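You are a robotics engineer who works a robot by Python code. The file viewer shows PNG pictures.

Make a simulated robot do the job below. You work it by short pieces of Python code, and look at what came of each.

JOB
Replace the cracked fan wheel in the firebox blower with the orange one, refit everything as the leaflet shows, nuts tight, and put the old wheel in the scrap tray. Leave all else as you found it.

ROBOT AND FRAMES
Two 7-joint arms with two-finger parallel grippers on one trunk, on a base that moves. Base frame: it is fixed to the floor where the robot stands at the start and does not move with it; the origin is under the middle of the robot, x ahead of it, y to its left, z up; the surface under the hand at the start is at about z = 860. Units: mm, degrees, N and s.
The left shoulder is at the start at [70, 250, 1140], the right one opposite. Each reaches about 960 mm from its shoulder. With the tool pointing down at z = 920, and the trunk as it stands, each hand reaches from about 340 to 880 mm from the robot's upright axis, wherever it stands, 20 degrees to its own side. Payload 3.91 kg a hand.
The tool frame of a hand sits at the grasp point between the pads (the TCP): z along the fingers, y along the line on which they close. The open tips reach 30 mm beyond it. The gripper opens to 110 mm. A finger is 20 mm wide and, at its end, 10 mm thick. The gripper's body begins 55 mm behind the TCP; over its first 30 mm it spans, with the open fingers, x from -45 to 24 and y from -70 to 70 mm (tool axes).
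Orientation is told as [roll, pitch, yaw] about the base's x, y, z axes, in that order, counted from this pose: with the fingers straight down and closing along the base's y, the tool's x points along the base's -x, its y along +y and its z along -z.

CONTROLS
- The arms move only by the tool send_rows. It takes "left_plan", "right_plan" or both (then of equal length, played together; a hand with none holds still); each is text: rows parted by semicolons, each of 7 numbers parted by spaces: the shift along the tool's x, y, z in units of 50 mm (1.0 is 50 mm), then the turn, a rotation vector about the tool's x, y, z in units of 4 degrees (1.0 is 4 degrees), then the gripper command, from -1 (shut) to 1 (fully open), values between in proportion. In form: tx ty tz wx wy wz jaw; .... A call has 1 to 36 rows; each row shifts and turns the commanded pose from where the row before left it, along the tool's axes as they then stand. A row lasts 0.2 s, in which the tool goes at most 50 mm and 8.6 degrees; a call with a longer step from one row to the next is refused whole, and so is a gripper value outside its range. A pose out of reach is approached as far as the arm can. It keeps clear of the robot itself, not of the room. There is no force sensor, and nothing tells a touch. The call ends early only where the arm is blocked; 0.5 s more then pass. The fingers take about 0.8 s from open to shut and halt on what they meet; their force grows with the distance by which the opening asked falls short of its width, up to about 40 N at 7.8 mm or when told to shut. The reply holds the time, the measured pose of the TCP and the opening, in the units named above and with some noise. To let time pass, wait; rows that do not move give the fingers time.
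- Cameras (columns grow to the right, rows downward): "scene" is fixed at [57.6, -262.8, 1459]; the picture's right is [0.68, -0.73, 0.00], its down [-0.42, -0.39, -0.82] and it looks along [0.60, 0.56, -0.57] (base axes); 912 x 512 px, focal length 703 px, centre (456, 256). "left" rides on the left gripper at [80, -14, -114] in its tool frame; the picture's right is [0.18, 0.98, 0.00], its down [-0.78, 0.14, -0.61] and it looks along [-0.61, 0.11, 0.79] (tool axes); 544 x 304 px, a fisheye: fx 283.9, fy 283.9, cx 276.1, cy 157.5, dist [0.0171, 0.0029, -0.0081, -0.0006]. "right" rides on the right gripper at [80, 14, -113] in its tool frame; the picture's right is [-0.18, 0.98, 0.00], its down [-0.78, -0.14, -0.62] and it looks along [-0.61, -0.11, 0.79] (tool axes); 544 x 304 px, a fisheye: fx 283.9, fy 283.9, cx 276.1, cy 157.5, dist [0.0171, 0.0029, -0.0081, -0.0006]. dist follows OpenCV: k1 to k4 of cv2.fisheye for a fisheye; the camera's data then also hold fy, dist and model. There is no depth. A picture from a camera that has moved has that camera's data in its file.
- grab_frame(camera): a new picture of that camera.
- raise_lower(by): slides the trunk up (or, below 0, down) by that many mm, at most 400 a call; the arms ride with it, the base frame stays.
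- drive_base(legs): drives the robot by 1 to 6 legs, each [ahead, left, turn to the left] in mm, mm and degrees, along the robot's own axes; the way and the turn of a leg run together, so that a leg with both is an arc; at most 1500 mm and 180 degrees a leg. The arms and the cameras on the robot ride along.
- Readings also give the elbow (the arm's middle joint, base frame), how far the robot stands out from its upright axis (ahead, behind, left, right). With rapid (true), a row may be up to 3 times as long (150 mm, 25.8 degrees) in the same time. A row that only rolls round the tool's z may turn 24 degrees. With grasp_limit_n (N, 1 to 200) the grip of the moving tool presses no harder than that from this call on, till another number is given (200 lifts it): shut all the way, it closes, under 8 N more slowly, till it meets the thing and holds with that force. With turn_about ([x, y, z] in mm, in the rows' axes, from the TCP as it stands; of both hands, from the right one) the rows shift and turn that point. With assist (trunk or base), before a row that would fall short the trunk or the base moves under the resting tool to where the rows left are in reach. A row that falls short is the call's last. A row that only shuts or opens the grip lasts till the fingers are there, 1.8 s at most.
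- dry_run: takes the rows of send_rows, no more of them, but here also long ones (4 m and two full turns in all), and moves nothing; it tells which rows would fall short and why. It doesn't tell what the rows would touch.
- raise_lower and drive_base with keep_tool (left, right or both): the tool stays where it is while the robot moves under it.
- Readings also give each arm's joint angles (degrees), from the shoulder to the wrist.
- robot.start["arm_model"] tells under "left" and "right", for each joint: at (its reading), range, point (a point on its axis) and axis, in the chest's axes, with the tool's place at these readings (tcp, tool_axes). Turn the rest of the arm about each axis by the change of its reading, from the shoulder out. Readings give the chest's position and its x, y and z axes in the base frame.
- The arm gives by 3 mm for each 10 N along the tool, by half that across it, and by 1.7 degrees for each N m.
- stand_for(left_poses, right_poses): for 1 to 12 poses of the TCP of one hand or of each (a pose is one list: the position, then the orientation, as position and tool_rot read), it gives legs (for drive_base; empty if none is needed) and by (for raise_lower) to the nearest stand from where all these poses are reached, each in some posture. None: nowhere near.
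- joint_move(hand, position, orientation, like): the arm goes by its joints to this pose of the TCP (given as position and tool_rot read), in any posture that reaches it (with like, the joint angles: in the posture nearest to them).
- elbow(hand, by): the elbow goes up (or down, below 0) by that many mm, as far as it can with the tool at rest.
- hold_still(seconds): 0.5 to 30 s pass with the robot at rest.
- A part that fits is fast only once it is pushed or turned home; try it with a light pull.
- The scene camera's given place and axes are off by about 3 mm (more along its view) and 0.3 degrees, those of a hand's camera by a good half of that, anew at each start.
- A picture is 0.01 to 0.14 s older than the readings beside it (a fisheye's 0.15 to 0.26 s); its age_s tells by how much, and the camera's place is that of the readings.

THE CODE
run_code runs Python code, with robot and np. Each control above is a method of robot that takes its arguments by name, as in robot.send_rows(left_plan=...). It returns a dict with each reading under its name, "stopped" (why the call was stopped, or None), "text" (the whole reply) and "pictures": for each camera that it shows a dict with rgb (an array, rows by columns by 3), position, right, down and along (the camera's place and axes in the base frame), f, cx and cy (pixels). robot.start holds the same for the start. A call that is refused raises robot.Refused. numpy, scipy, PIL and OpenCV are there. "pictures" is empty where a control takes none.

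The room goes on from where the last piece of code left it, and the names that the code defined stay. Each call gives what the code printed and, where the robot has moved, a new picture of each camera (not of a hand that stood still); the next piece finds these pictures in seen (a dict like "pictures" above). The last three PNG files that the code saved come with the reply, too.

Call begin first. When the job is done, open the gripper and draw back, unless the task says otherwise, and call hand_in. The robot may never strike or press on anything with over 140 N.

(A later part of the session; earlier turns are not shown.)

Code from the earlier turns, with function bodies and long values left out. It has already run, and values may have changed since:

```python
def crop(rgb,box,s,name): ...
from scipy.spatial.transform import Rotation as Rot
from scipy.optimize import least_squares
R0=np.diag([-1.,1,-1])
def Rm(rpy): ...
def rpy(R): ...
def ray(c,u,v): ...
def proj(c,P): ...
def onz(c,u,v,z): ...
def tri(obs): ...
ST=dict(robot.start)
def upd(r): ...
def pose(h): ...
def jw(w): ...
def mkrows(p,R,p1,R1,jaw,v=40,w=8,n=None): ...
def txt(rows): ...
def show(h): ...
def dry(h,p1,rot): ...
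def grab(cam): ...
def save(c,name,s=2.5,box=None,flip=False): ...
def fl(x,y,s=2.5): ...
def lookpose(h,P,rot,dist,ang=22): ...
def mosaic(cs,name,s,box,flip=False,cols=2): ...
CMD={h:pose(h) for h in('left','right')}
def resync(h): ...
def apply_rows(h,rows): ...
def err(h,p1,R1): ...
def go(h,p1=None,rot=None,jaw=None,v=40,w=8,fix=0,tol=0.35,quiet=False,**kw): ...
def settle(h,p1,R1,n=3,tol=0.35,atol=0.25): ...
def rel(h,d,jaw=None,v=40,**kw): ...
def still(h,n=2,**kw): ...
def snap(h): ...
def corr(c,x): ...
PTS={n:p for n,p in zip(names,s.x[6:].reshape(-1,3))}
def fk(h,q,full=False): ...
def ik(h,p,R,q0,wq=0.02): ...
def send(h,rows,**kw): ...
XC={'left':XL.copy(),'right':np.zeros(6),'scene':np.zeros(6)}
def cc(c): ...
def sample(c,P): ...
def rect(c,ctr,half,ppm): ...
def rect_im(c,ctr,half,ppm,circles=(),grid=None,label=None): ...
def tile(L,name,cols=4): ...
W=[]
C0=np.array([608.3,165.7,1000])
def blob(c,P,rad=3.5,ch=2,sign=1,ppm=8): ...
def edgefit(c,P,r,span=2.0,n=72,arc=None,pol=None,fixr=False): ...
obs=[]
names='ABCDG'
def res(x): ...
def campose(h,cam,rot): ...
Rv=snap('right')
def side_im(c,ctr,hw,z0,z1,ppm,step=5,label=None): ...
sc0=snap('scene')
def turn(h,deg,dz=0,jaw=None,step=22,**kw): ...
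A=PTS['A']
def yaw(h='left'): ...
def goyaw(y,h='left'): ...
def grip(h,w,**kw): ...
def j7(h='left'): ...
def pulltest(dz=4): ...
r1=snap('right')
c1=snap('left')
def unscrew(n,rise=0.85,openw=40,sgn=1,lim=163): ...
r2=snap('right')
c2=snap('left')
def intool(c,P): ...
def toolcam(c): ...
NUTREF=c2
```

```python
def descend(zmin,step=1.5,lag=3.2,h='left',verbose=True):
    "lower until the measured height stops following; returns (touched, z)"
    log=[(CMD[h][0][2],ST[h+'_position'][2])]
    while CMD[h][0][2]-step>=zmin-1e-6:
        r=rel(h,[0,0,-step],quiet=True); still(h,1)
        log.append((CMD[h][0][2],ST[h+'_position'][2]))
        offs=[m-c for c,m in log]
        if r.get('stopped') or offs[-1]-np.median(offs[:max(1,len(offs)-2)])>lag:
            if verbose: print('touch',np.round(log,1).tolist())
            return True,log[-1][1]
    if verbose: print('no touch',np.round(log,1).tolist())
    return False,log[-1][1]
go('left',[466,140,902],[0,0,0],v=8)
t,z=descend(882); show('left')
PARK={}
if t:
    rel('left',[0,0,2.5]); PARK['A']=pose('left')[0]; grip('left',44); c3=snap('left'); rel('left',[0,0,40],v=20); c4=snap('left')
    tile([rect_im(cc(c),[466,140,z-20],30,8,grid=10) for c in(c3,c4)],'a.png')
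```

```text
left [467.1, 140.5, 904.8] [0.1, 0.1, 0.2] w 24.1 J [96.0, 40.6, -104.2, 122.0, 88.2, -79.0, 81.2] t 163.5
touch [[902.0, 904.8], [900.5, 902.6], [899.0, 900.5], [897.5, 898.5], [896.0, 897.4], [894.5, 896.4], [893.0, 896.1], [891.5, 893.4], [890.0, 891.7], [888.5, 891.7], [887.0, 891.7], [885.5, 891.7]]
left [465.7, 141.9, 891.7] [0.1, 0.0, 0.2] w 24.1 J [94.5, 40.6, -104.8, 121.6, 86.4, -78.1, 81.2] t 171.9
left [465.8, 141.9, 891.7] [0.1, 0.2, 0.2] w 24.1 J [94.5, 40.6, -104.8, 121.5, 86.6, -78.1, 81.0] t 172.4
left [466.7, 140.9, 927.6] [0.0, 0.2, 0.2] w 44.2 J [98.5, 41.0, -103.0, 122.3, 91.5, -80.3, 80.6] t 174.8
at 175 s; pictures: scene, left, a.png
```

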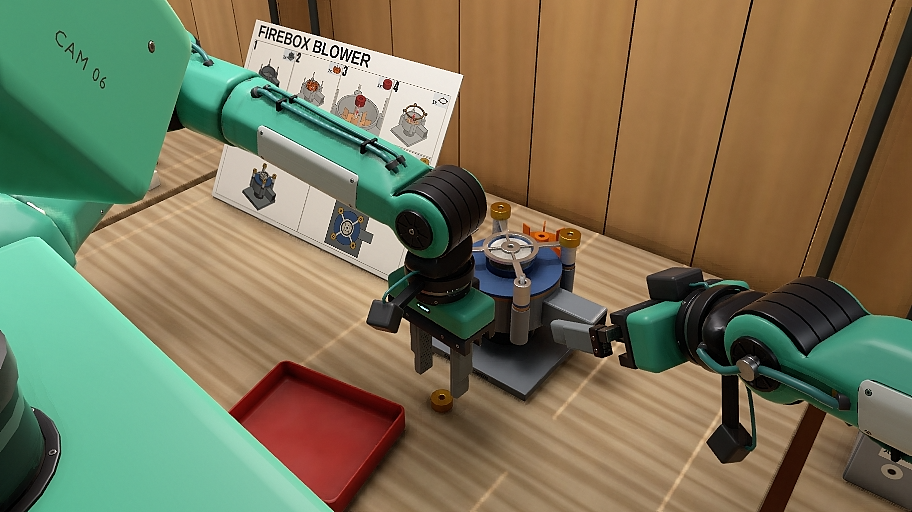

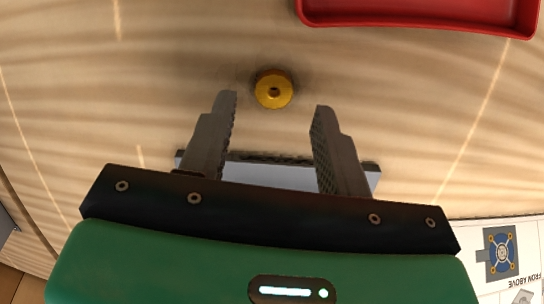

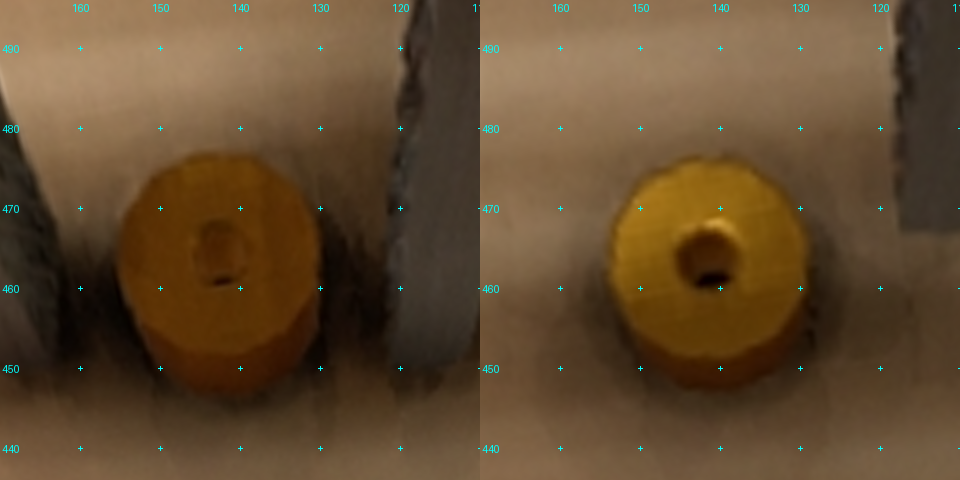

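```python
print(tri([(sc0,463,75),(Rv,281.4,174)]))
def to_nut(k):
    P=PTS[k]; p=CMD['left'][0]
    go('left',[p[0],p[1],1075],None,jaw=jw(44),quiet=True)
    go('left',[P[0]-.3,P[1]-.8,1075],None,quiet=True)
    go('left',[P[0]-.3,P[1]-.8,1045],None,v=15,quiet=True)
    turn('left',-163-j7())
    go('left',[P[0]-.3,P[1]-.8,1028.5],None,v=5)
    c=snap('left'); Q,q=blob(cc(c),P); print('stud seen',Q,'tcp',c['tcp'][0]); return c
def unscrew(n,rise=0.65,openw=40,sgn=1,lim=163,first=False,skip=0):
    for i in range(n):
        if i or not first:
            grip('left',openw); rel('left',[0,0,rise],quiet=True)
            r=turn('left',-sgn*lim-j7())
            if r.get('stopped'): return 'stopped'
        grip('left',0); w0=ST['left_gripper_width']; p0=ST['left_position']
        r=turn('left',sgn*lim-j7())
        if r.get('stopped'): return 'stopped'
        p1=ST['left_position']; d=pulltest() if i>=skip else 0
        print(i,'w',w0,ST['left_gripper_width'],p0,p1,'pull %.1f'%d,'t',ST['time'])
        if d>1.5: return 'free'
        if i>=skip: rel('left',[0,0,-4],v=4,quiet=True)
    return 'on'
c1=to_nut('B')
res_=unscrew(6,first=True,skip=2); print(res_)
c2=snap('left'); r2=snap('right'); B=PTS['B']
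tile([rect_im(cc(c1),[B[0],B[1],1008],30,8,[(B[0],B[1],12.7)],grid=10),rect_im(toolcam(c2),[0,0,-20],30,8,[(0,0,12.7),(0,0,4)],grid=10),side_im(cc(r2),B,30,980,1040,8)],'a.png')
```

```text
(array([ 725.72,  347.85, 1123.67]), [[1.2, -0.9], [0.7, -0.7]])
left [554.7, 209.7, 1028.6] [0.2, -0.2, 136.2] w 44.2 J [96.1, 46.2, -86.0, 107.4, 96.6, -96.7, -162.0] t 182.6
stud seen [ 555.96  210.8  1006.84] tcp [ 554.8  209.8 1028.7]
0 w 24.6 24.5 [555.0, 209.3, 1028.8] [554.3, 211.1, 1029.4] pull 0.0 t 187.2
1 w 24.2 24.2 [555.5, 210.6, 1029.2] [555.0, 211.3, 1031.4] pull 0.0 t 196.0
2 w 23.7 23.7 [555.3, 211.4, 1031.0] [555.2, 211.4, 1031.9] pull 0.0 t 205.6
3 w 24.3 24.3 [554.7, 209.3, 1031.7] [555.1, 210.8, 1033.2] pull 0.0 t 215.9
4 w 24.5 24.5 [555.9, 210.2, 1030.9] [555.0, 210.5, 1030.5] pull 3.6 t 226.0
free
at 227 s; pictures: scene, left, a.png
```

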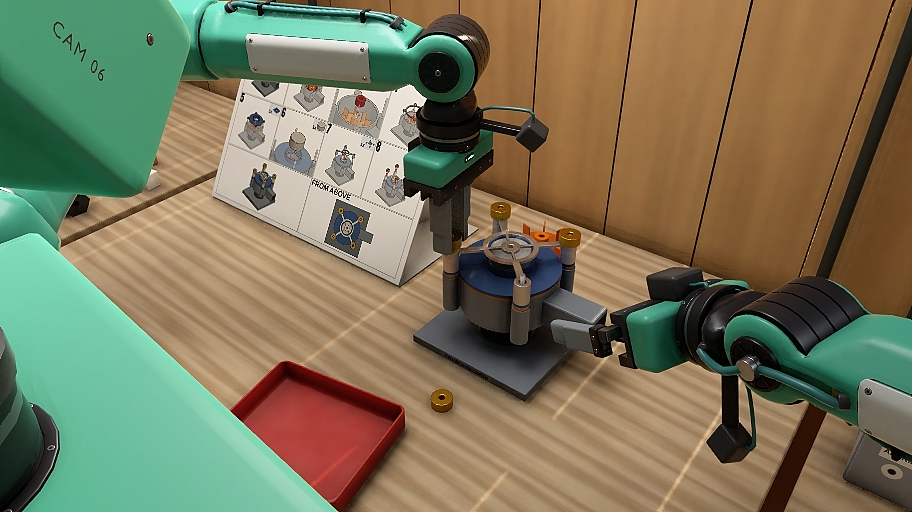

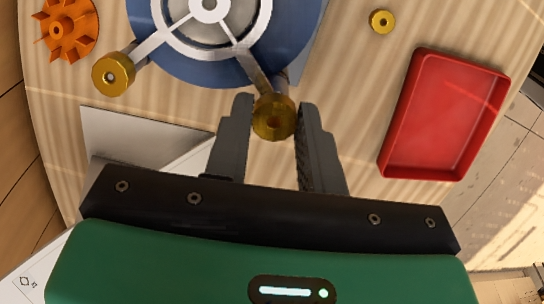

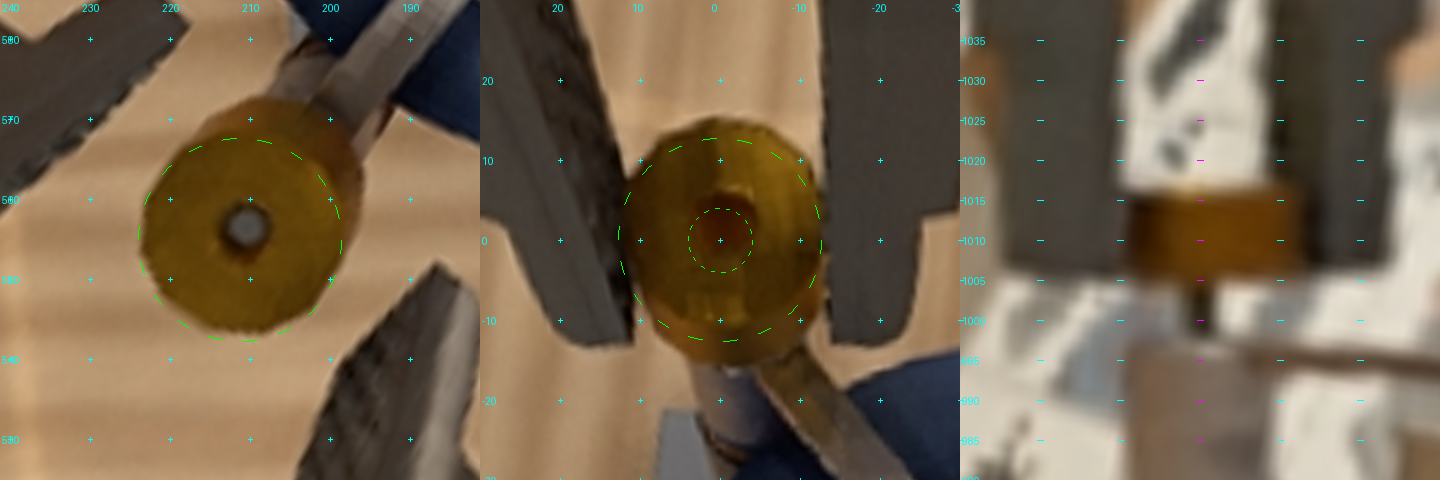

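```python
def park_nut(k,x,y):
    rel('left',[0,0,12],v=4,quiet=True); p=CMD['left'][0]; go('left',[p[0],p[1],1075],v=12,quiet=True); goyaw(0)
    go('left',[x,y,1075],[0,0,0],quiet=True); go('left',[x,y,912],quiet=True); go('left',[x,y,897],v=6,quiet=True)
    t,z=descend(882,verbose=False); print('touch',t,z,CMD['left'][0])
    if not t: return False
    rel('left',[0,0,2.5],quiet=True); grip('left',44); rel('left',[0,0,40],v=20,quiet=True); c=snap('left')
    P,r,q=edgefit(cc(c),[x,y+1,871.7],3.9,2.5); PARK[k]=P; print(k,P,r,q)
    return c
c3=park_nut('B',465,195)
c1=to_nut('D')
res_=unscrew(6,rise=0.5,first=True,skip=3); print(res_)
c2=snap('left'); r2=snap('right'); B=PTS['D']
tile([rect_im(cc(c3),[465,195,871.7],30,8,[(*PARK['B'][:2],12.7)],grid=10),rect_im(toolcam(c2),[0,0,-20],30,8,[(0,0,12.7),(0,0,4)],grid=10),side_im(cc(r2),B,30,980,1040,8)],'a.png')
```

```text
touch True 891.0 [465. 195. 885.]
B [464.98 197.22 871.7 ] 3.9843355357429067 0.875
left [662.7, 120.1, 1029.8] [0.0, -0.2, 141.9] w 43.5 J [94.5, 26.8, -85.6, 82.0, 93.0, -96.9, -162.5] t 252.3
stud seen [ 662.86  119.3  1006.57] tcp [ 662.6  119.9 1029.7]
0 w 24.3 24.3 [662.8, 119.7, 1029.5] [663.5, 119.7, 1030.7] pull 0.0 t 257.0
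1 w 24.4 24.4 [662.6, 119.6, 1031.0] [663.4, 119.3, 1031.3] pull 0.0 t 265.8
2 w 24.3 24.2 [663.8, 120.3, 1029.5] [663.7, 119.3, 1031.9] pull 0.0 t 274.6
3 w 24.4 24.4 [662.4, 120.1, 1030.8] [663.0, 120.5, 1032.0] pull 0.0 t 284.3
4 w 24.8 24.8 [662.7, 120.1, 1032.5] [663.2, 119.8, 1033.1] pull 2.1 t 294.5
free
at 296 s; pictures: scene, left, a.png
```

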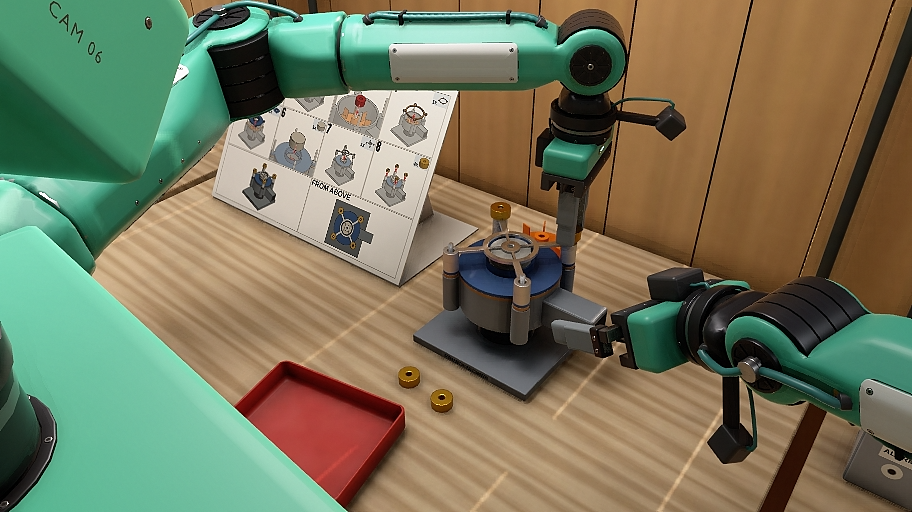

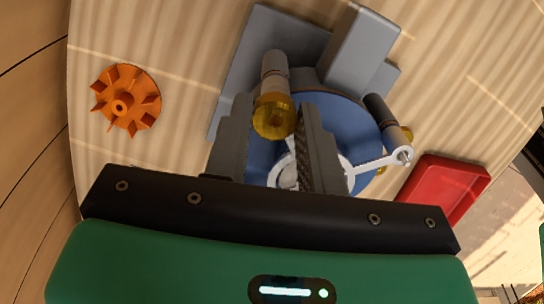

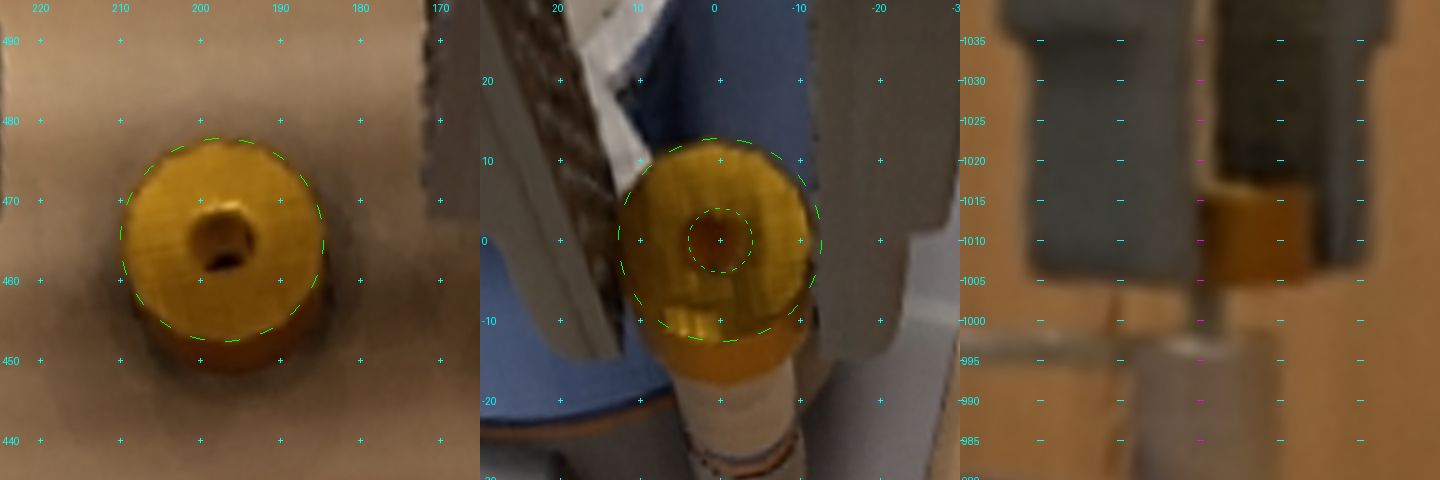

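```python
for c in W[:8]+[NUTREF,c1,c2,c3]:
    p,R=c['tcp']; print(R.T@(c['position']-p),np.round(R.T@c['along']*100,2),np.round(R.T@c['right']*100,2),p)
mosaic([NUTREF,c2],'a.png',6,(220,70,340,190))
```

```text
[  78.75  -12.77 -111.8 ] [-60.55  10.8   78.85] [17.7  98.42  0.13] [ 595.4  179.5 1078.8]
[  79.63  -13.75 -113.85] [-60.74  10.8   78.71] [17.55 98.45  0.05] [ 589.3  163.7 1078.6]
[  79.25  -15.81 -113.23] [-60.46  11.12  78.88] [17.84 98.39 -0.2 ] [ 596.   149.3 1078.7]
[  81.15  -14.2  -112.79] [-60.49  11.01  78.87] [17.83 98.39 -0.07] [ 608.6  186.  1080.2]
[  80.61  -15.06 -113.4 ] [-60.65  10.63  78.79] [17.58 98.44  0.25] [ 622.8  181.4 1079.1]
[  79.47  -14.58 -112.51] [-60.63  10.93  78.77] [17.67 98.43 -0.05] [ 629.5  168.1 1079.4]
[  80.52  -15.23 -112.28] [-60.42  10.94  78.93] [17.9  98.39  0.06] [ 622.9  153.8 1080.3]
[  80.33  -11.77 -113.14] [-60.62  10.53  78.83] [17.37 98.48  0.2 ] [ 612.   148.1 1079.2]
[  78.75  -14.53 -112.58] [-60.54  10.87  78.83] [17.93 98.38  0.2 ] [ 563.1  112.3 1073.2]
[  80.04  -16.05 -112.98] [-60.57  11.18  78.78] [17.95 98.37 -0.16] [ 662.6  119.9 1029.7]
[  79.25  -13.68 -112.7 ] [-60.52  10.74  78.88] [17.62 98.44  0.13] [ 664.7  120.2 1035.2]
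[  80.97  -14.35 -113.13] [-60.65  10.91  78.75] [17.92 98.38  0.17] [466.  195.5 928.1]
at 296 s; pictures: a.png
```

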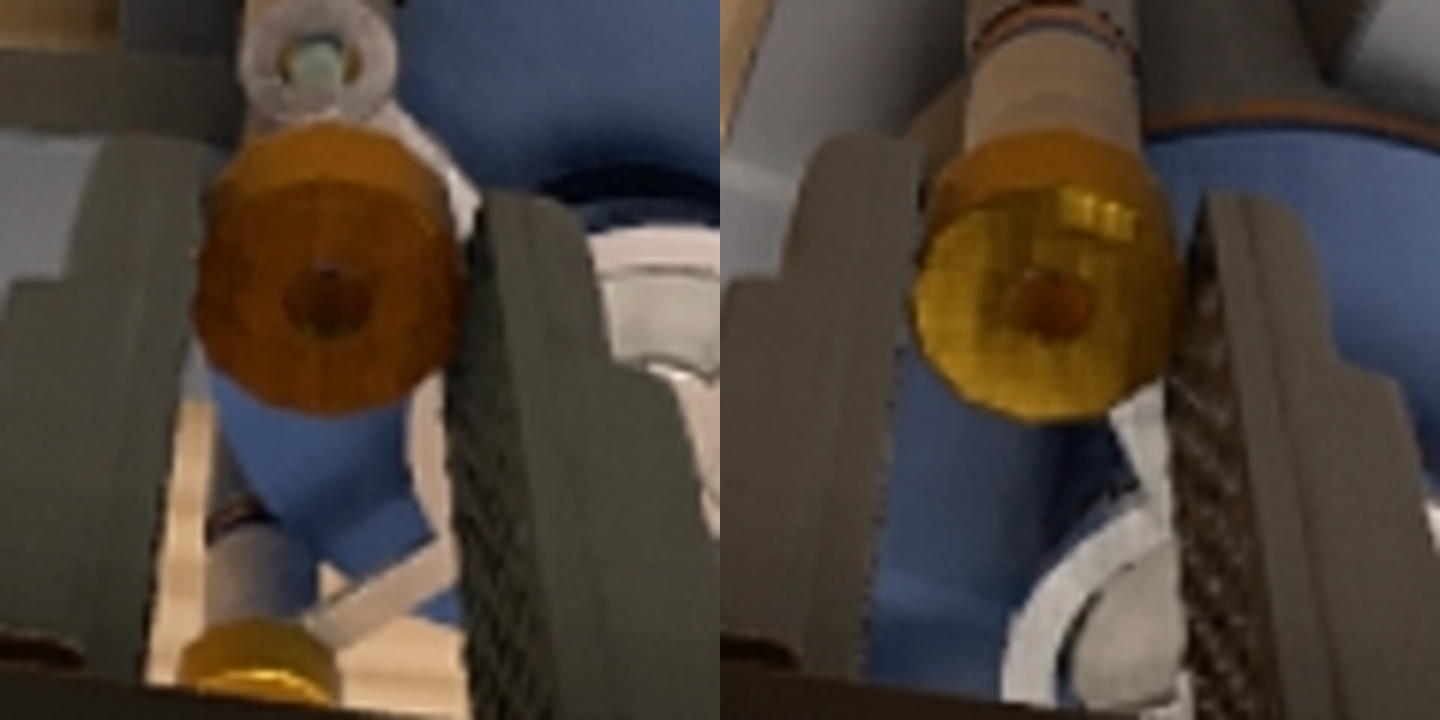

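```python
MOUNT={'left':(np.array([80,-14,-113.]),np.array([[.1775,.984,0],[-.776,.14,-.615],[-.606,.109,.788]]).T),'right':(np.array([80,14,-113.]),np.array([[-.178,.984,0],[-.776,-.14,-.615],[-.606,-.109,.788]]).T)}
def mountcam(c,x):
    p,R=c['tcp']; t,A=MOUNT[c['hand']]; o=dict(c); o['position']=p+R@t; o['right'],o['down'],o['along']=(R@A).T
    return corr(o,x)
def res(x):
    cs=[mountcam(c,x[:6]) for c in W]; P=x[6:].reshape(-1,3)
    return np.concatenate([proj(cs[i],P[names.index(k)])-[u,v] for i,k,u,v in obs]+[x[:3]/2*0.2,x[3:6]/0.3*0.2])
s=least_squares(res,np.r_[np.zeros(6),np.ravel([PTS[k] for k in names])],loss='soft_l1',f_scale=0.5)
print(s.x[:6]); print(s.x[6:].reshape(-1,3)); print(np.std(s.fun))
for (i,k,u,v),e in zip(obs,s.fun[:-6].reshape(-1,2)): print(i,k,e,end='; ')
```

```text
[-1.01  1.61 -1.37 -0.34  0.36  0.39]
[[ 562.97  111.25 1007.79]
 [ 554.75  211.1  1007.86]
 [ 654.77  219.36 1008.49]
 [ 663.1   119.11 1007.85]
 [ 608.96  165.18  997.47]]
0.6773820249530976
0 A [1.07 0.04]; 0 B [0.09 0.23]; 0 C [ 0.26 -0.17]; 0 D [ 0.24 -0.22]; 0 G [ 0.44 -0.05]; 1 B [0.47 0.74]; 1 C [0.03 1.63]; 1 G [0.11 0.76]; 2 A [-0.29  0.85]; 2 B [-0.11  0.31]; 2 C [-0.05  1.22]; 2 D [-0.31  0.55]; 2 G [-0.15  0.6 ]; 3 C [ 0.02 -0.27]; 3 D [-0.12 -0.53]; 3 G [ 0.06 -0.34]; 4 A [-1.73 -0.08]; 4 B [-1.72 -0.02]; 4 C [-1.36  0.24]; 4 D [-1.68 -0.01]; 4 G [-1.53  0.01]; 5 A [-0.11  0.12]; 5 D [-0.02  0.38]; 5 G [0.03 0.34]; 6 A [-0.13 -1.82]; 6 B [ 0.37 -1.35]; 6 C [ 0.17 -1.14]; 6 D [ 0.27 -1.45]; 6 G [ 0.32 -1.56]; 7 A [ 0.39 -0.62]; 7 B [ 0.83 -0.61]; 7 C [ 0.91 -0.28]; 7 G [ 1.18 -0.68]; 8 A [-0.14  0.1 ]; 8 B [0.01 0.01]; 8 C [0.23 0.12]; 8 D [0.16 0.28]; 8 G [0.09 0.22]; 9 A [-0.29  0.78]; 9 B [0.62 0.74]; 10 A [-1.73 -0.27]; 10 B [-1.45 -0.76]; 11 A [-0.01 -0.1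 ]; 11 B [-0.06 -0.15]; 11 C [-0.    0.09]; 11 D [-0.32  0.12]; 11 G [-0.13  0.02];
at 296 s; pictures: none, as the robot has not moved
```

```python
Wl=[([0,0,0],215,26),([0,0,50],215,26),([0,0,98],215,26),([0,0,-45],215,26),([0,0,-88],215,26),([0,0,-132],215,26),([0,0,-175],215,26),([0,0,-218],215,26),([0,0,-88],290,26),([0,-25,0],230,24),([0,-40,0],240,22),([0,0,0],290,26)]
for c,(rot,d,a) in zip(W,Wl): c['cmd']=(lookpose('left',C0,rot,d,a),Rm(rot))
def tcp_from_cam(c):
    t,A=MOUNT[c['hand']]; U,_,Vt=np.linalg.svd(A); A=U@Vt
    B=np.array([c['right'],c['down'],c['along']]).T; R=B@A.T; U,_,Vt=np.linalg.svd(R); R=U@Vt
    return np.array(c['position'])-R@t,R
def avgpose(L,w=None):
    w=np.ones(len(L)) if w is None else np.array(w,float)
    return np.average([p for p,R in L],0,w),Rot.from_matrix([R for p,R in L]).mean(w).as_matrix()
for c in W: print(c['tcp'][0]-c['cmd'][0],tcp_from_cam(c)[0]-c['cmd'][0],np.degrees(Rot.from_matrix(c['tcp'][1]@c['cmd'][1].T).as_rotvec()),np.degrees(Rot.from_matrix(tcp_from_cam(c)[1]@c['cmd'][1].T).as_rotvec()))
for w in ([1,0,0],[0,1,1],[1,1,1],[2,1,1],[4,1,1]):
    W2=[dict(c,tcp=avgpose([c['cmd'],c['tcp'],tcp_from_cam(c)],w)) for c in W]
    def res(x):
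        cs=[mountcam(c,x[:6]) for c in W2]; P=x[6:].reshape(-1,3)
        return np.concatenate([proj(cs[i],P[names.index(k)])-[u,v] for i,k,u,v in obs]+[x[:3]/2*0.2,x[3:6]/0.3*0.2])
    s=least_squares(res,np.r_[np.zeros(6),np.ravel([PTS[k] for k in names])],loss='soft_l1',f_scale=0.5)
    print(w,s.x[:6],np.std(s.fun),s.x[6:])
```

```text
[ 1.35 -0.2  -0.44] [ 2.59  0.86 -1.67] [-0.1  0.2 -0.2] [-0.17  0.21 -0.22]
[ 0.88 -0.08 -0.64] [1.21 0.46 0.36] [-0.09  0.21  0.2 ] [-0.    0.13  0.09]
[-0.42 -0.34 -0.54] [ 1.    0.46 -0.37] [-0.09 -0.11 -0.2 ] [-0.17 -0.01 -0.14]
[0.48 0.32 0.96] [-0.44  1.17  0.7 ] [0.07 0.21 0.  ] [0.13 0.22 0.05]
[ 1.01  0.97 -0.14] [-0.45  1.39  0.31] [0.  0.  0.1] [-0.06  0.13  0.01]
[1.26 1.18 0.16] [ 0.43  1.07 -0.25] [-0.01  0.14  0.1 ] [-0.07  0.14  0.06]
[-0.82  0.8   1.06] [-0.2   2.06  0.2 ] [-0.02  0.2   0.2 ] [0.03 0.11 0.29]
[ 1.09  2.21 -0.04] [0.24 0.7  0.1 ] [-0.16  0.12  0.3 ] [-0.06  0.07  0.08]
[-0.05  0.61  0.65] [0.78 0.82 0.28] [-0.1 -0.  -0. ] [-0.01 -0.03 -0.01]
[1.1  0.9  0.42] [1.21 0.38 0.78] [-0.   0.3  0.1] [0.01 0.26 0.17]
[0.35 1.6  0.03] [-1.49  0.43  0.87] [-0.08  0.1   0.14] [-0.19  0.03  0.15]
[0.73 1.3  1.15] [0.81 1.91 0.14] [-0.1  0.2  0. ] [-0.18  0.27 -0.02]
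[1, 0, 0] [-1.99  0.02  2.09 -0.55  0.7  -0.55] 0.5713942817555995 [ 564.33  110.79 1008.3   554.75  208.86 1008.05  652.9   218.56 1008.32  662.62  120.76 1008.86  608.56  164.76  998.32]
[0, 1, 1] [ 0.07  0.45  0.13 -0.46  0.17  0.03] 0.4217280405984468 [ 563.56  111.5  1007.46  555.    210.89 1007.23  654.45  219.56 1007.31  663.05  120.01 1007.41  608.96  165.42  996.93]
[1, 1, 1] [-0.62  0.29  1.39 -0.47  0.32 -0.12] 0.3616938982015969 [ 563.9   111.44 1007.78  555.03  210.13 1007.61  653.83  219.04 1007.7   662.72  120.32 1007.93  608.82  165.2   997.5 ]
[2, 1, 1] [-1.    0.24  1.9  -0.48  0.41 -0.2 ] 0.37810527195003146 [ 564.06  111.38 1007.95  555.05  209.77 1007.8   653.55  218.81 1007.93  662.59  120.48 1008.22  608.76  165.09  997.78]
[4, 1, 1] [-1.38  0.18  2.18 -0.5   0.51 -0.3 ] 0.4235580940952947 [ 564.18  111.25 1008.1   555.03  209.45 1007.94  653.31  218.66 1008.12  662.53  120.62 1008.5   608.7   164.99  998.02]
at 296 s; pictures: none, as the robot has not moved
```

```python
W2=[dict(c,tcp=avgpose([c['cmd'],c['tcp'],tcp_from_cam(c)])) for c in W]
s=least_squares(res,np.r_[np.zeros(6),np.ravel([PTS[k] for k in names])],loss='soft_l1',f_scale=0.5)
XM={'left':s.x[:6].copy(),'right':np.zeros(6)}; PTS.update({n:p for n,p in zip(names,s.x[6:].reshape(-1,3))})
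BIAS=np.array([0.4,0.55,0.15])
def snap(h,free=True):
    upd(robot.hold_still(seconds=0.5)); c=grab(h); c['hand']=h
    if h!='scene':
        c['read']=pose(h); c['cmd']=(CMD[h][0].copy(),CMD[h][1].copy())
        L=[c['read'],tcp_from_cam(c)]
        if h=='left' and free and np.linalg.norm(c['read'][0]-c['cmd'][0])<3.5: L.append(c['cmd'])
        c['tcp']=avgpose(L)
    return c
def cc(c):
    h=c.get('hand','scene')
    return corr(c,XC['scene']) if h=='scene' else mountcam(c,XM[h])
c3=park_nut('D',463,250)
c1=to_nut('C')
res_=unscrew(6,rise=0.5,first=True,skip=3); print(res_)
c2=snap('left'); r2=snap('right'); B=PTS['C']
tile([rect_im(cc(c3),[463,250,871.7],30,8,[(*PARK['D'][:2],12.7)],grid=10),rect_im(toolcam(c2),[0,0,-20],30,8,[(0,0,12.7),(0,0,4)],grid=10),side_im(cc(r2),B,30,980,1040,8)],'a.png')
```

```text
touch True 889.9 [463.  250.  883.5]
D [463.41 249.63 871.7 ] 3.8225350686252604 0.875
left [654.2, 219.1, 1030.3] [0.1, -0.2, 148.1] w 44.1 J [92.9, 38.1, -82.0, 86.8, 91.7, -99.9, -162.9] t 321.9
stud seen [ 654.76  219.26 1007.7 ] tcp [ 654.09  219.1  1029.47]
0 w 24.3 24.3 [654.1, 219.4, 1030.3] [654.0, 218.5, 1030.9] pull 0.0 t 326.6
1 w 24.5 24.5 [654.8, 219.9, 1030.1] [654.8, 218.4, 1031.0] pull 0.0 t 335.5
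2 w 24.5 24.4 [655.6, 217.3, 1030.1] [655.1, 218.1, 1032.8] pull 0.0 t 344.6
3 w 24.9 24.9 [655.5, 219.1, 1032.3] [654.7, 219.3, 1033.2] pull 0.0 t 353.9
4 w 24.9 24.8 [655.0, 220.4, 1031.4] [655.1, 220.1, 1031.6] pull 3.4 t 364.4
free
at 365 s; pictures: scene, left, a.png
```

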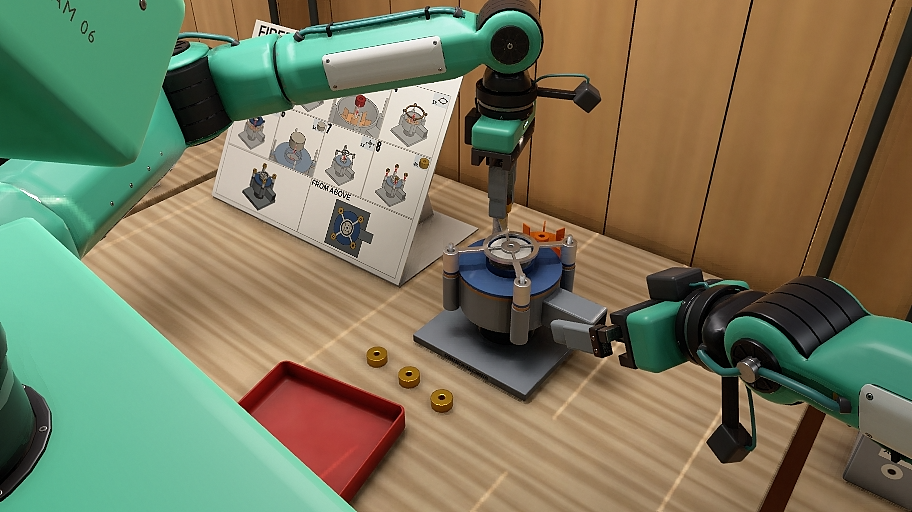

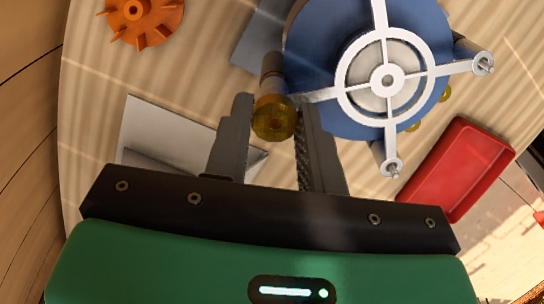

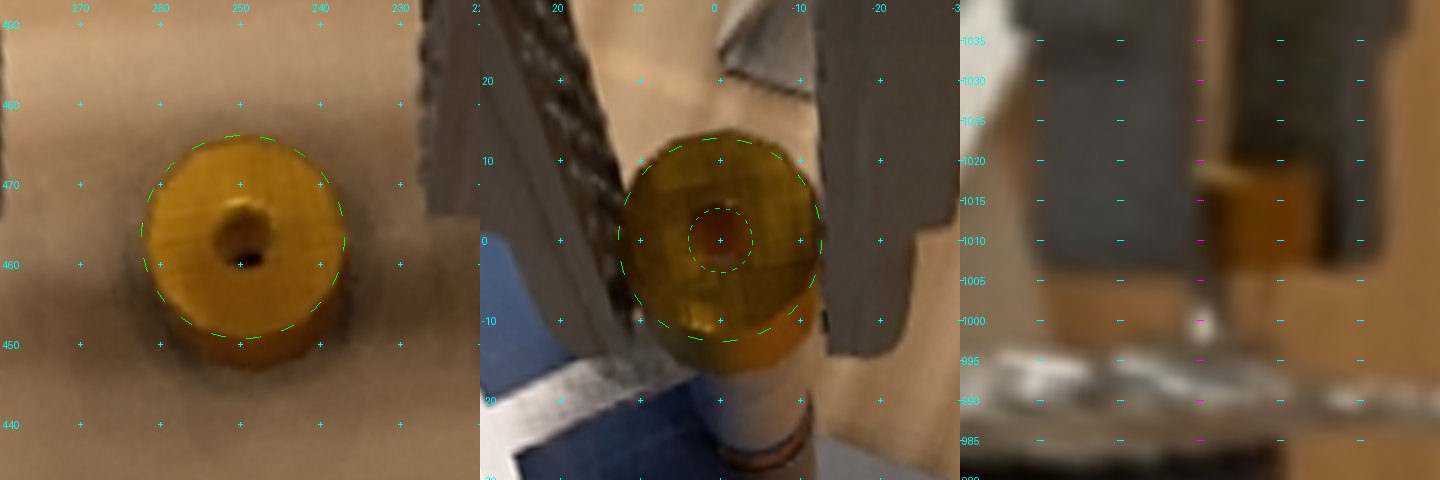

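```python
c3=park_nut('C',461,305); print(ST['chest position'])
go('left',[400,470,1120],[0,0,0]); cT=snap('left')
go('left',[595,180,1085],[0,0,0]); cG=snap('left')
tile([rect_im(cc(cT),[420,450,860],280,1.5,grid=40),rect_im(cc(cG),[608.9,165.3,997.5],80,5.2,[(608.9,165.3,33.5)]+[(*PTS[k][:2],3) for k in 'ABCD'],grid=10)],'a.png')
```

```text
touch True 889.4 [461.  305.  883.5]
C [461.87 304.46 871.7 ] 3.6877097684134874 0.7361111111111112
[5.0, 0.6, 1138.6]
left [399.5, 470.2, 1123.1] [0.0, 0.1, 0.4] w 43.9 J [97.1, 86.2, -68.4, 118.6, 105.1, -114.6, 36.2] t 386.4
left [595.2, 180.5, 1086.4] [0.0, 0.1, 0.5] w 43.9 J [100.0, 38.0, -83.1, 96.3, 99.3, -102.0, 60.2] t 389.3
at 390 s; pictures: scene, left, a.png
```

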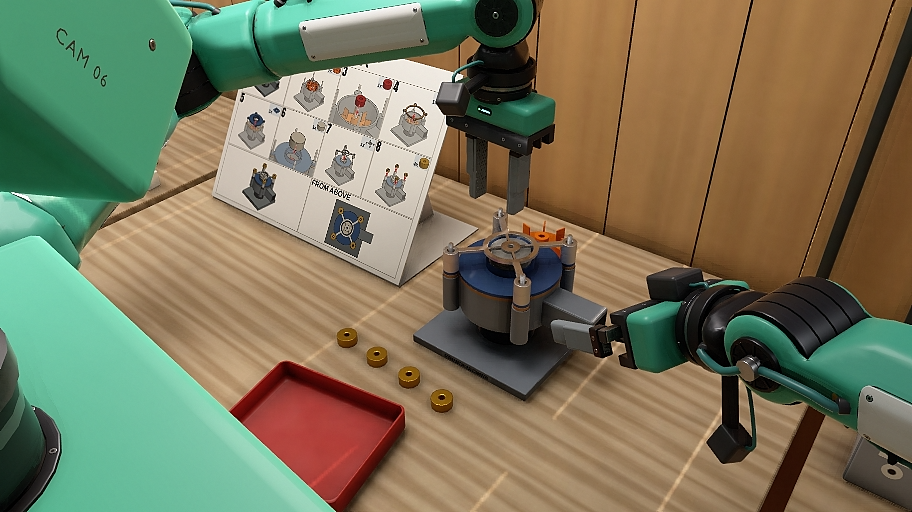

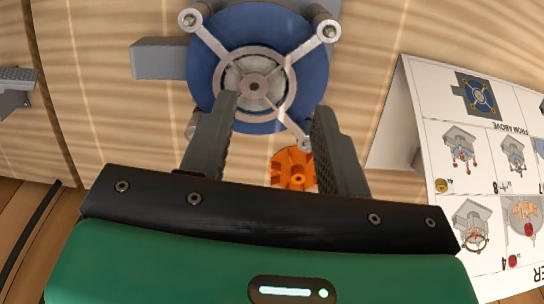

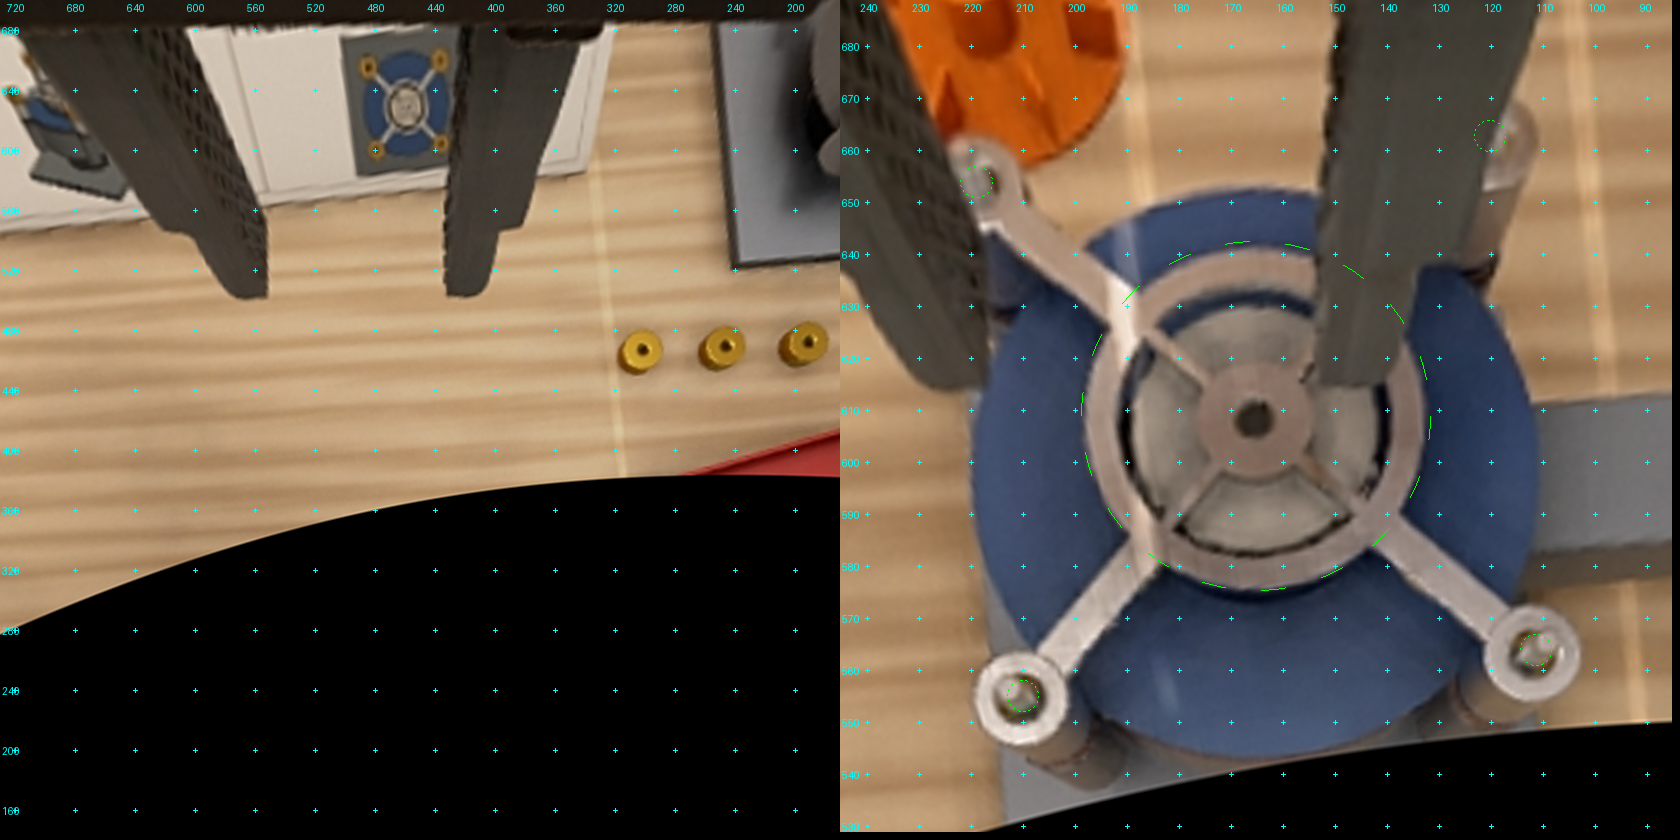

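```python
CEN=np.array([608.7,165.3]); YW=5.1
def tgt(x,y,z): return np.array([x,y,z])-BIAS
go('left',tgt(*CEN,1060),[0,0,YW],jaw=jw(86)); go('left',tgt(*CEN,1015),v=10)
c1=snap('left')
grip('left',0,grasp_limit_n=25); still('left'); show('left'); c2=snap('left'); GRASP={'guard':c2}
rel('left',[0,0,6],v=2); r1=snap('right')
tile([rect_im(cc(c),[*CEN,997],70,5,[(*CEN,33)],grid=10) for c in(c1,c2)],'a.png'); side_im(cc(r1),[*CEN,0],90,940,1050,6).save('b.png')
```

```text
left [610.5, 165.2, 1061.2] [-0.1, 0.0, 5.4] w 86.4 J [97.9, 35.9, -84.2, 94.2, 97.1, -99.8, 64.8] t 391.5
left [611.4, 165.4, 1016.7] [-0.1, 0.0, 5.4] w 86.4 J [94.0, 36.5, -85.4, 95.7, 93.8, -96.5, 65.0] t 392.9
left [610.0, 166.2, 1017.4] [-0.1, 0.1, 5.3] w 65.2 J [94.0, 36.5, -85.3, 95.7, 94.0, -96.7, 65.0] t 395.3
left [609.9, 164.8, 1022.9] [-0.1, 0.3, 5.6] w 65.2 J [94.4, 36.4, -85.0, 95.4, 94.4, -97.2, 64.9] t 396.8
at 397 s; pictures: scene, left, a.png, b.png
```

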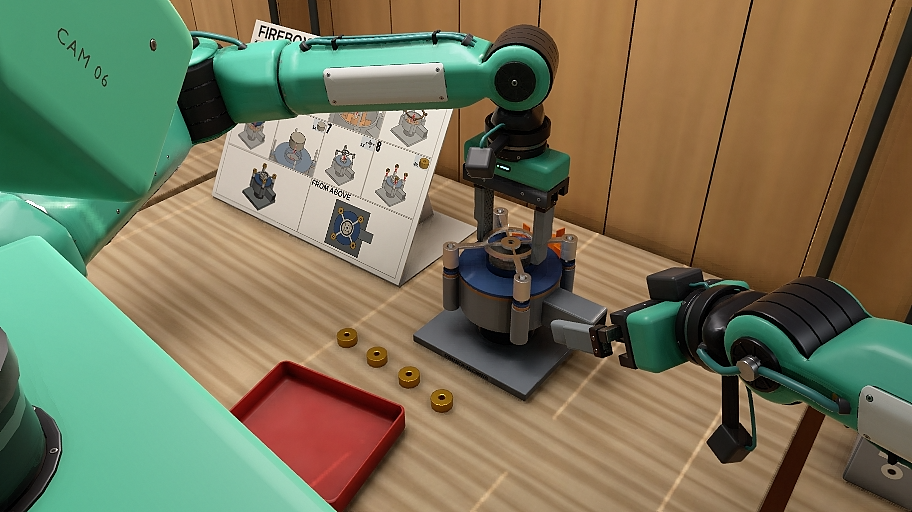

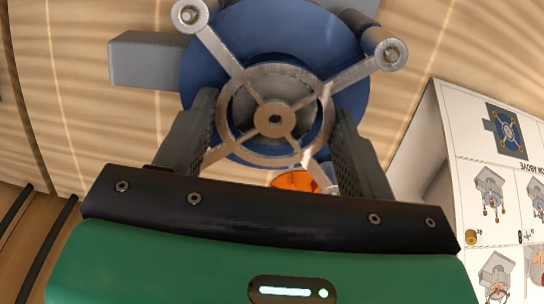

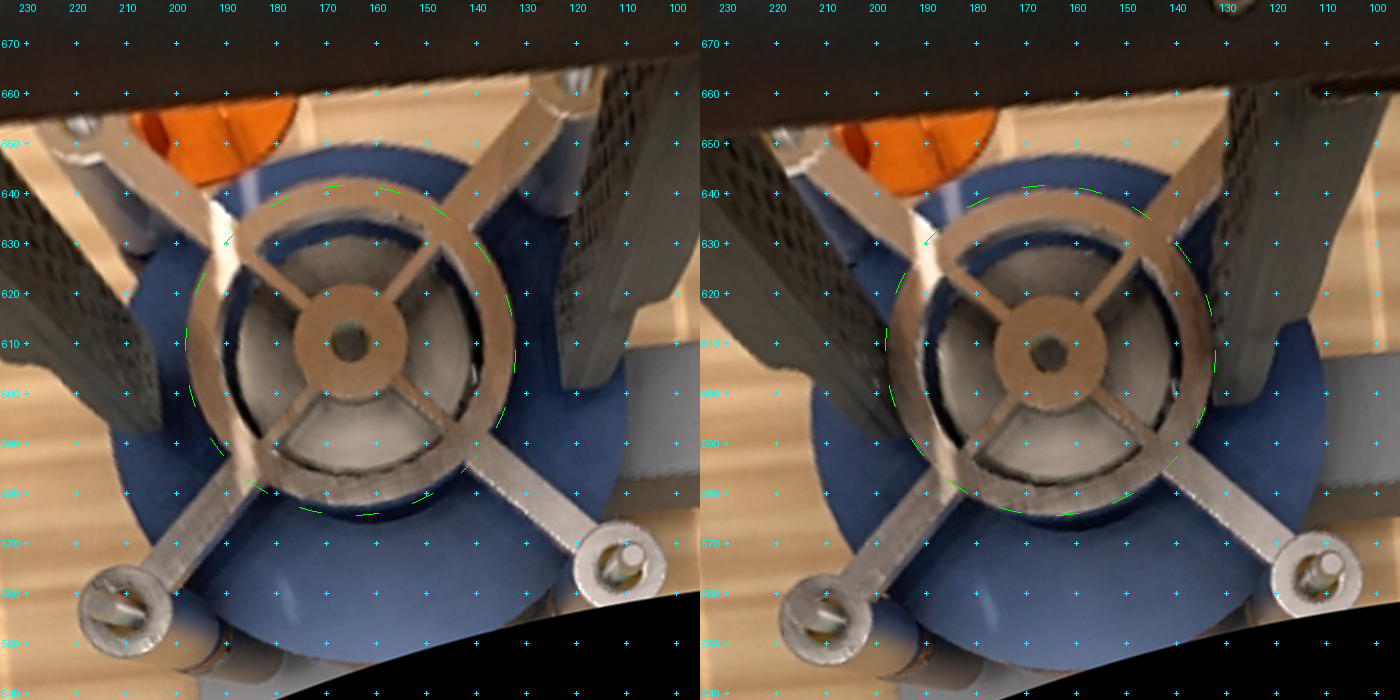

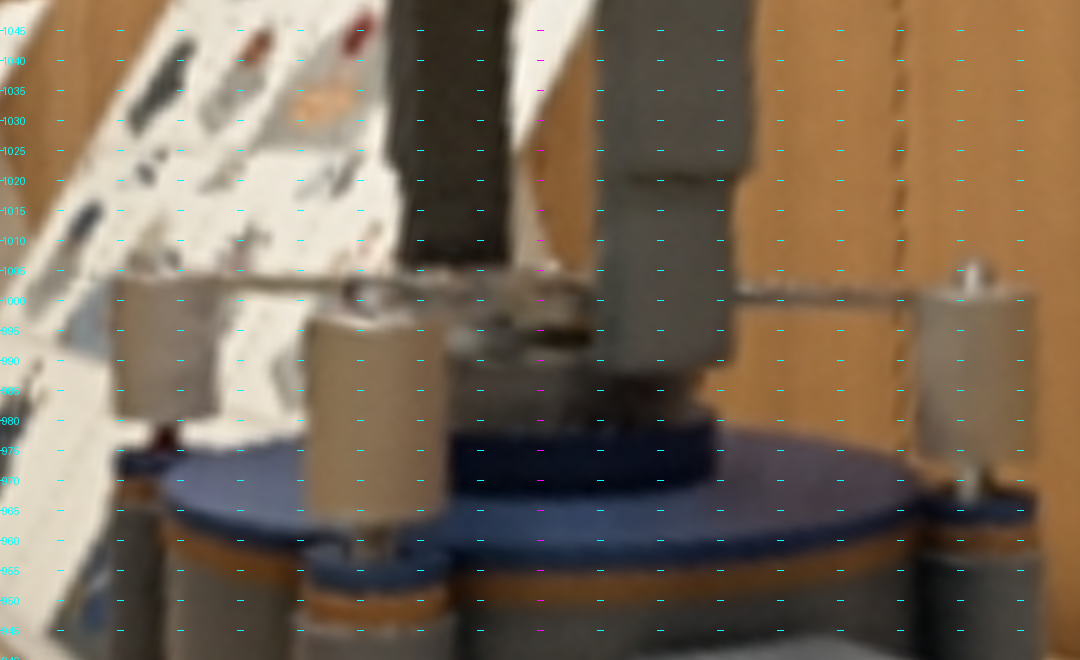

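```python
REF={}
rel('left',[0,0,14],v=3); rel('left',[0,0,14],v=3); rel('left',[0,0,10],v=3)
REF['guard']=(snap('left'),snap('right'))
rel('left',[0,0,25],v=8)
go('left',[560,240,1090],v=25); go('left',[450,420,1060],v=25); go('left',[450,420,935],v=25); cA=snap('left')
go('left',[450,420,913],v=6)
t,z=descend(896); show('left')
save(REF['guard'][0],'a.png',3,(100,0,460,200)); side_im(cc(REF['guard'][1]),[*CEN,0],90,940,1050,6).save('b.png')
```

```text
left [609.2, 165.5, 1036.6] [-0.1, 0.3, 5.6] w 65.2 J [96.6, 36.4, -86.0, 95.3, 96.1, -97.3, 64.9] t 398.8
left [609.9, 165.6, 1049.9] [-0.1, 0.3, 5.6] w 65.2 J [97.5, 36.2, -85.3, 94.6, 96.9, -98.6, 64.7] t 400.1
left [609.8, 165.6, 1060.9] [-0.1, 0.3, 5.6] w 65.2 J [98.2, 35.9, -84.8, 94.2, 97.5, -99.4, 64.7] t 401.2
left [610.1, 164.9, 1084.8] [-0.1, 0.3, 5.5] w 65.2 J [99.8, 35.3, -83.5, 93.0, 98.9, -101.6, 64.5] t 403.4
left [561.4, 241.3, 1090.5] [-0.1, 0.3, 5.5] w 65.2 J [99.7, 47.8, -81.2, 103.7, 100.5, -103.8, 63.1] t 404.8
left [449.3, 419.3, 1062.9] [-0.1, 0.3, 5.6] w 65.2 J [96.4, 79.0, -78.6, 118.9, 100.0, -104.9, 46.7] t 407.7
left [448.6, 421.4, 937.0] [-0.2, 0.3, 5.6] w 65.2 J [83.5, 81.3, -85.6, 121.3, 88.2, -88.8, 45.4] t 409.4
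left [449.1, 420.2, 915.2] [-0.2, 0.3, 5.5] w 65.2 J [81.2, 80.9, -86.7, 121.1, 86.1, -86.2, 45.7] t 411.0
touch [[913.0, 915.2], [911.5, 914.8], [910.0, 912.1], [908.5, 909.0], [907.0, 909.4], [905.5, 907.2], [904.0, 905.6], [902.5, 904.7], [901.0, 904.7], [899.5, 904.6], [898.0, 904.6]]
left [448.7, 419.7, 904.6] [-0.1, 0.1, 5.4] w 65.2 J [80.0, 80.9, -87.1, 120.8, 85.0, -84.7, 45.6] t 419.0
at 419 s; pictures: scene, left, a.png, b.png
```

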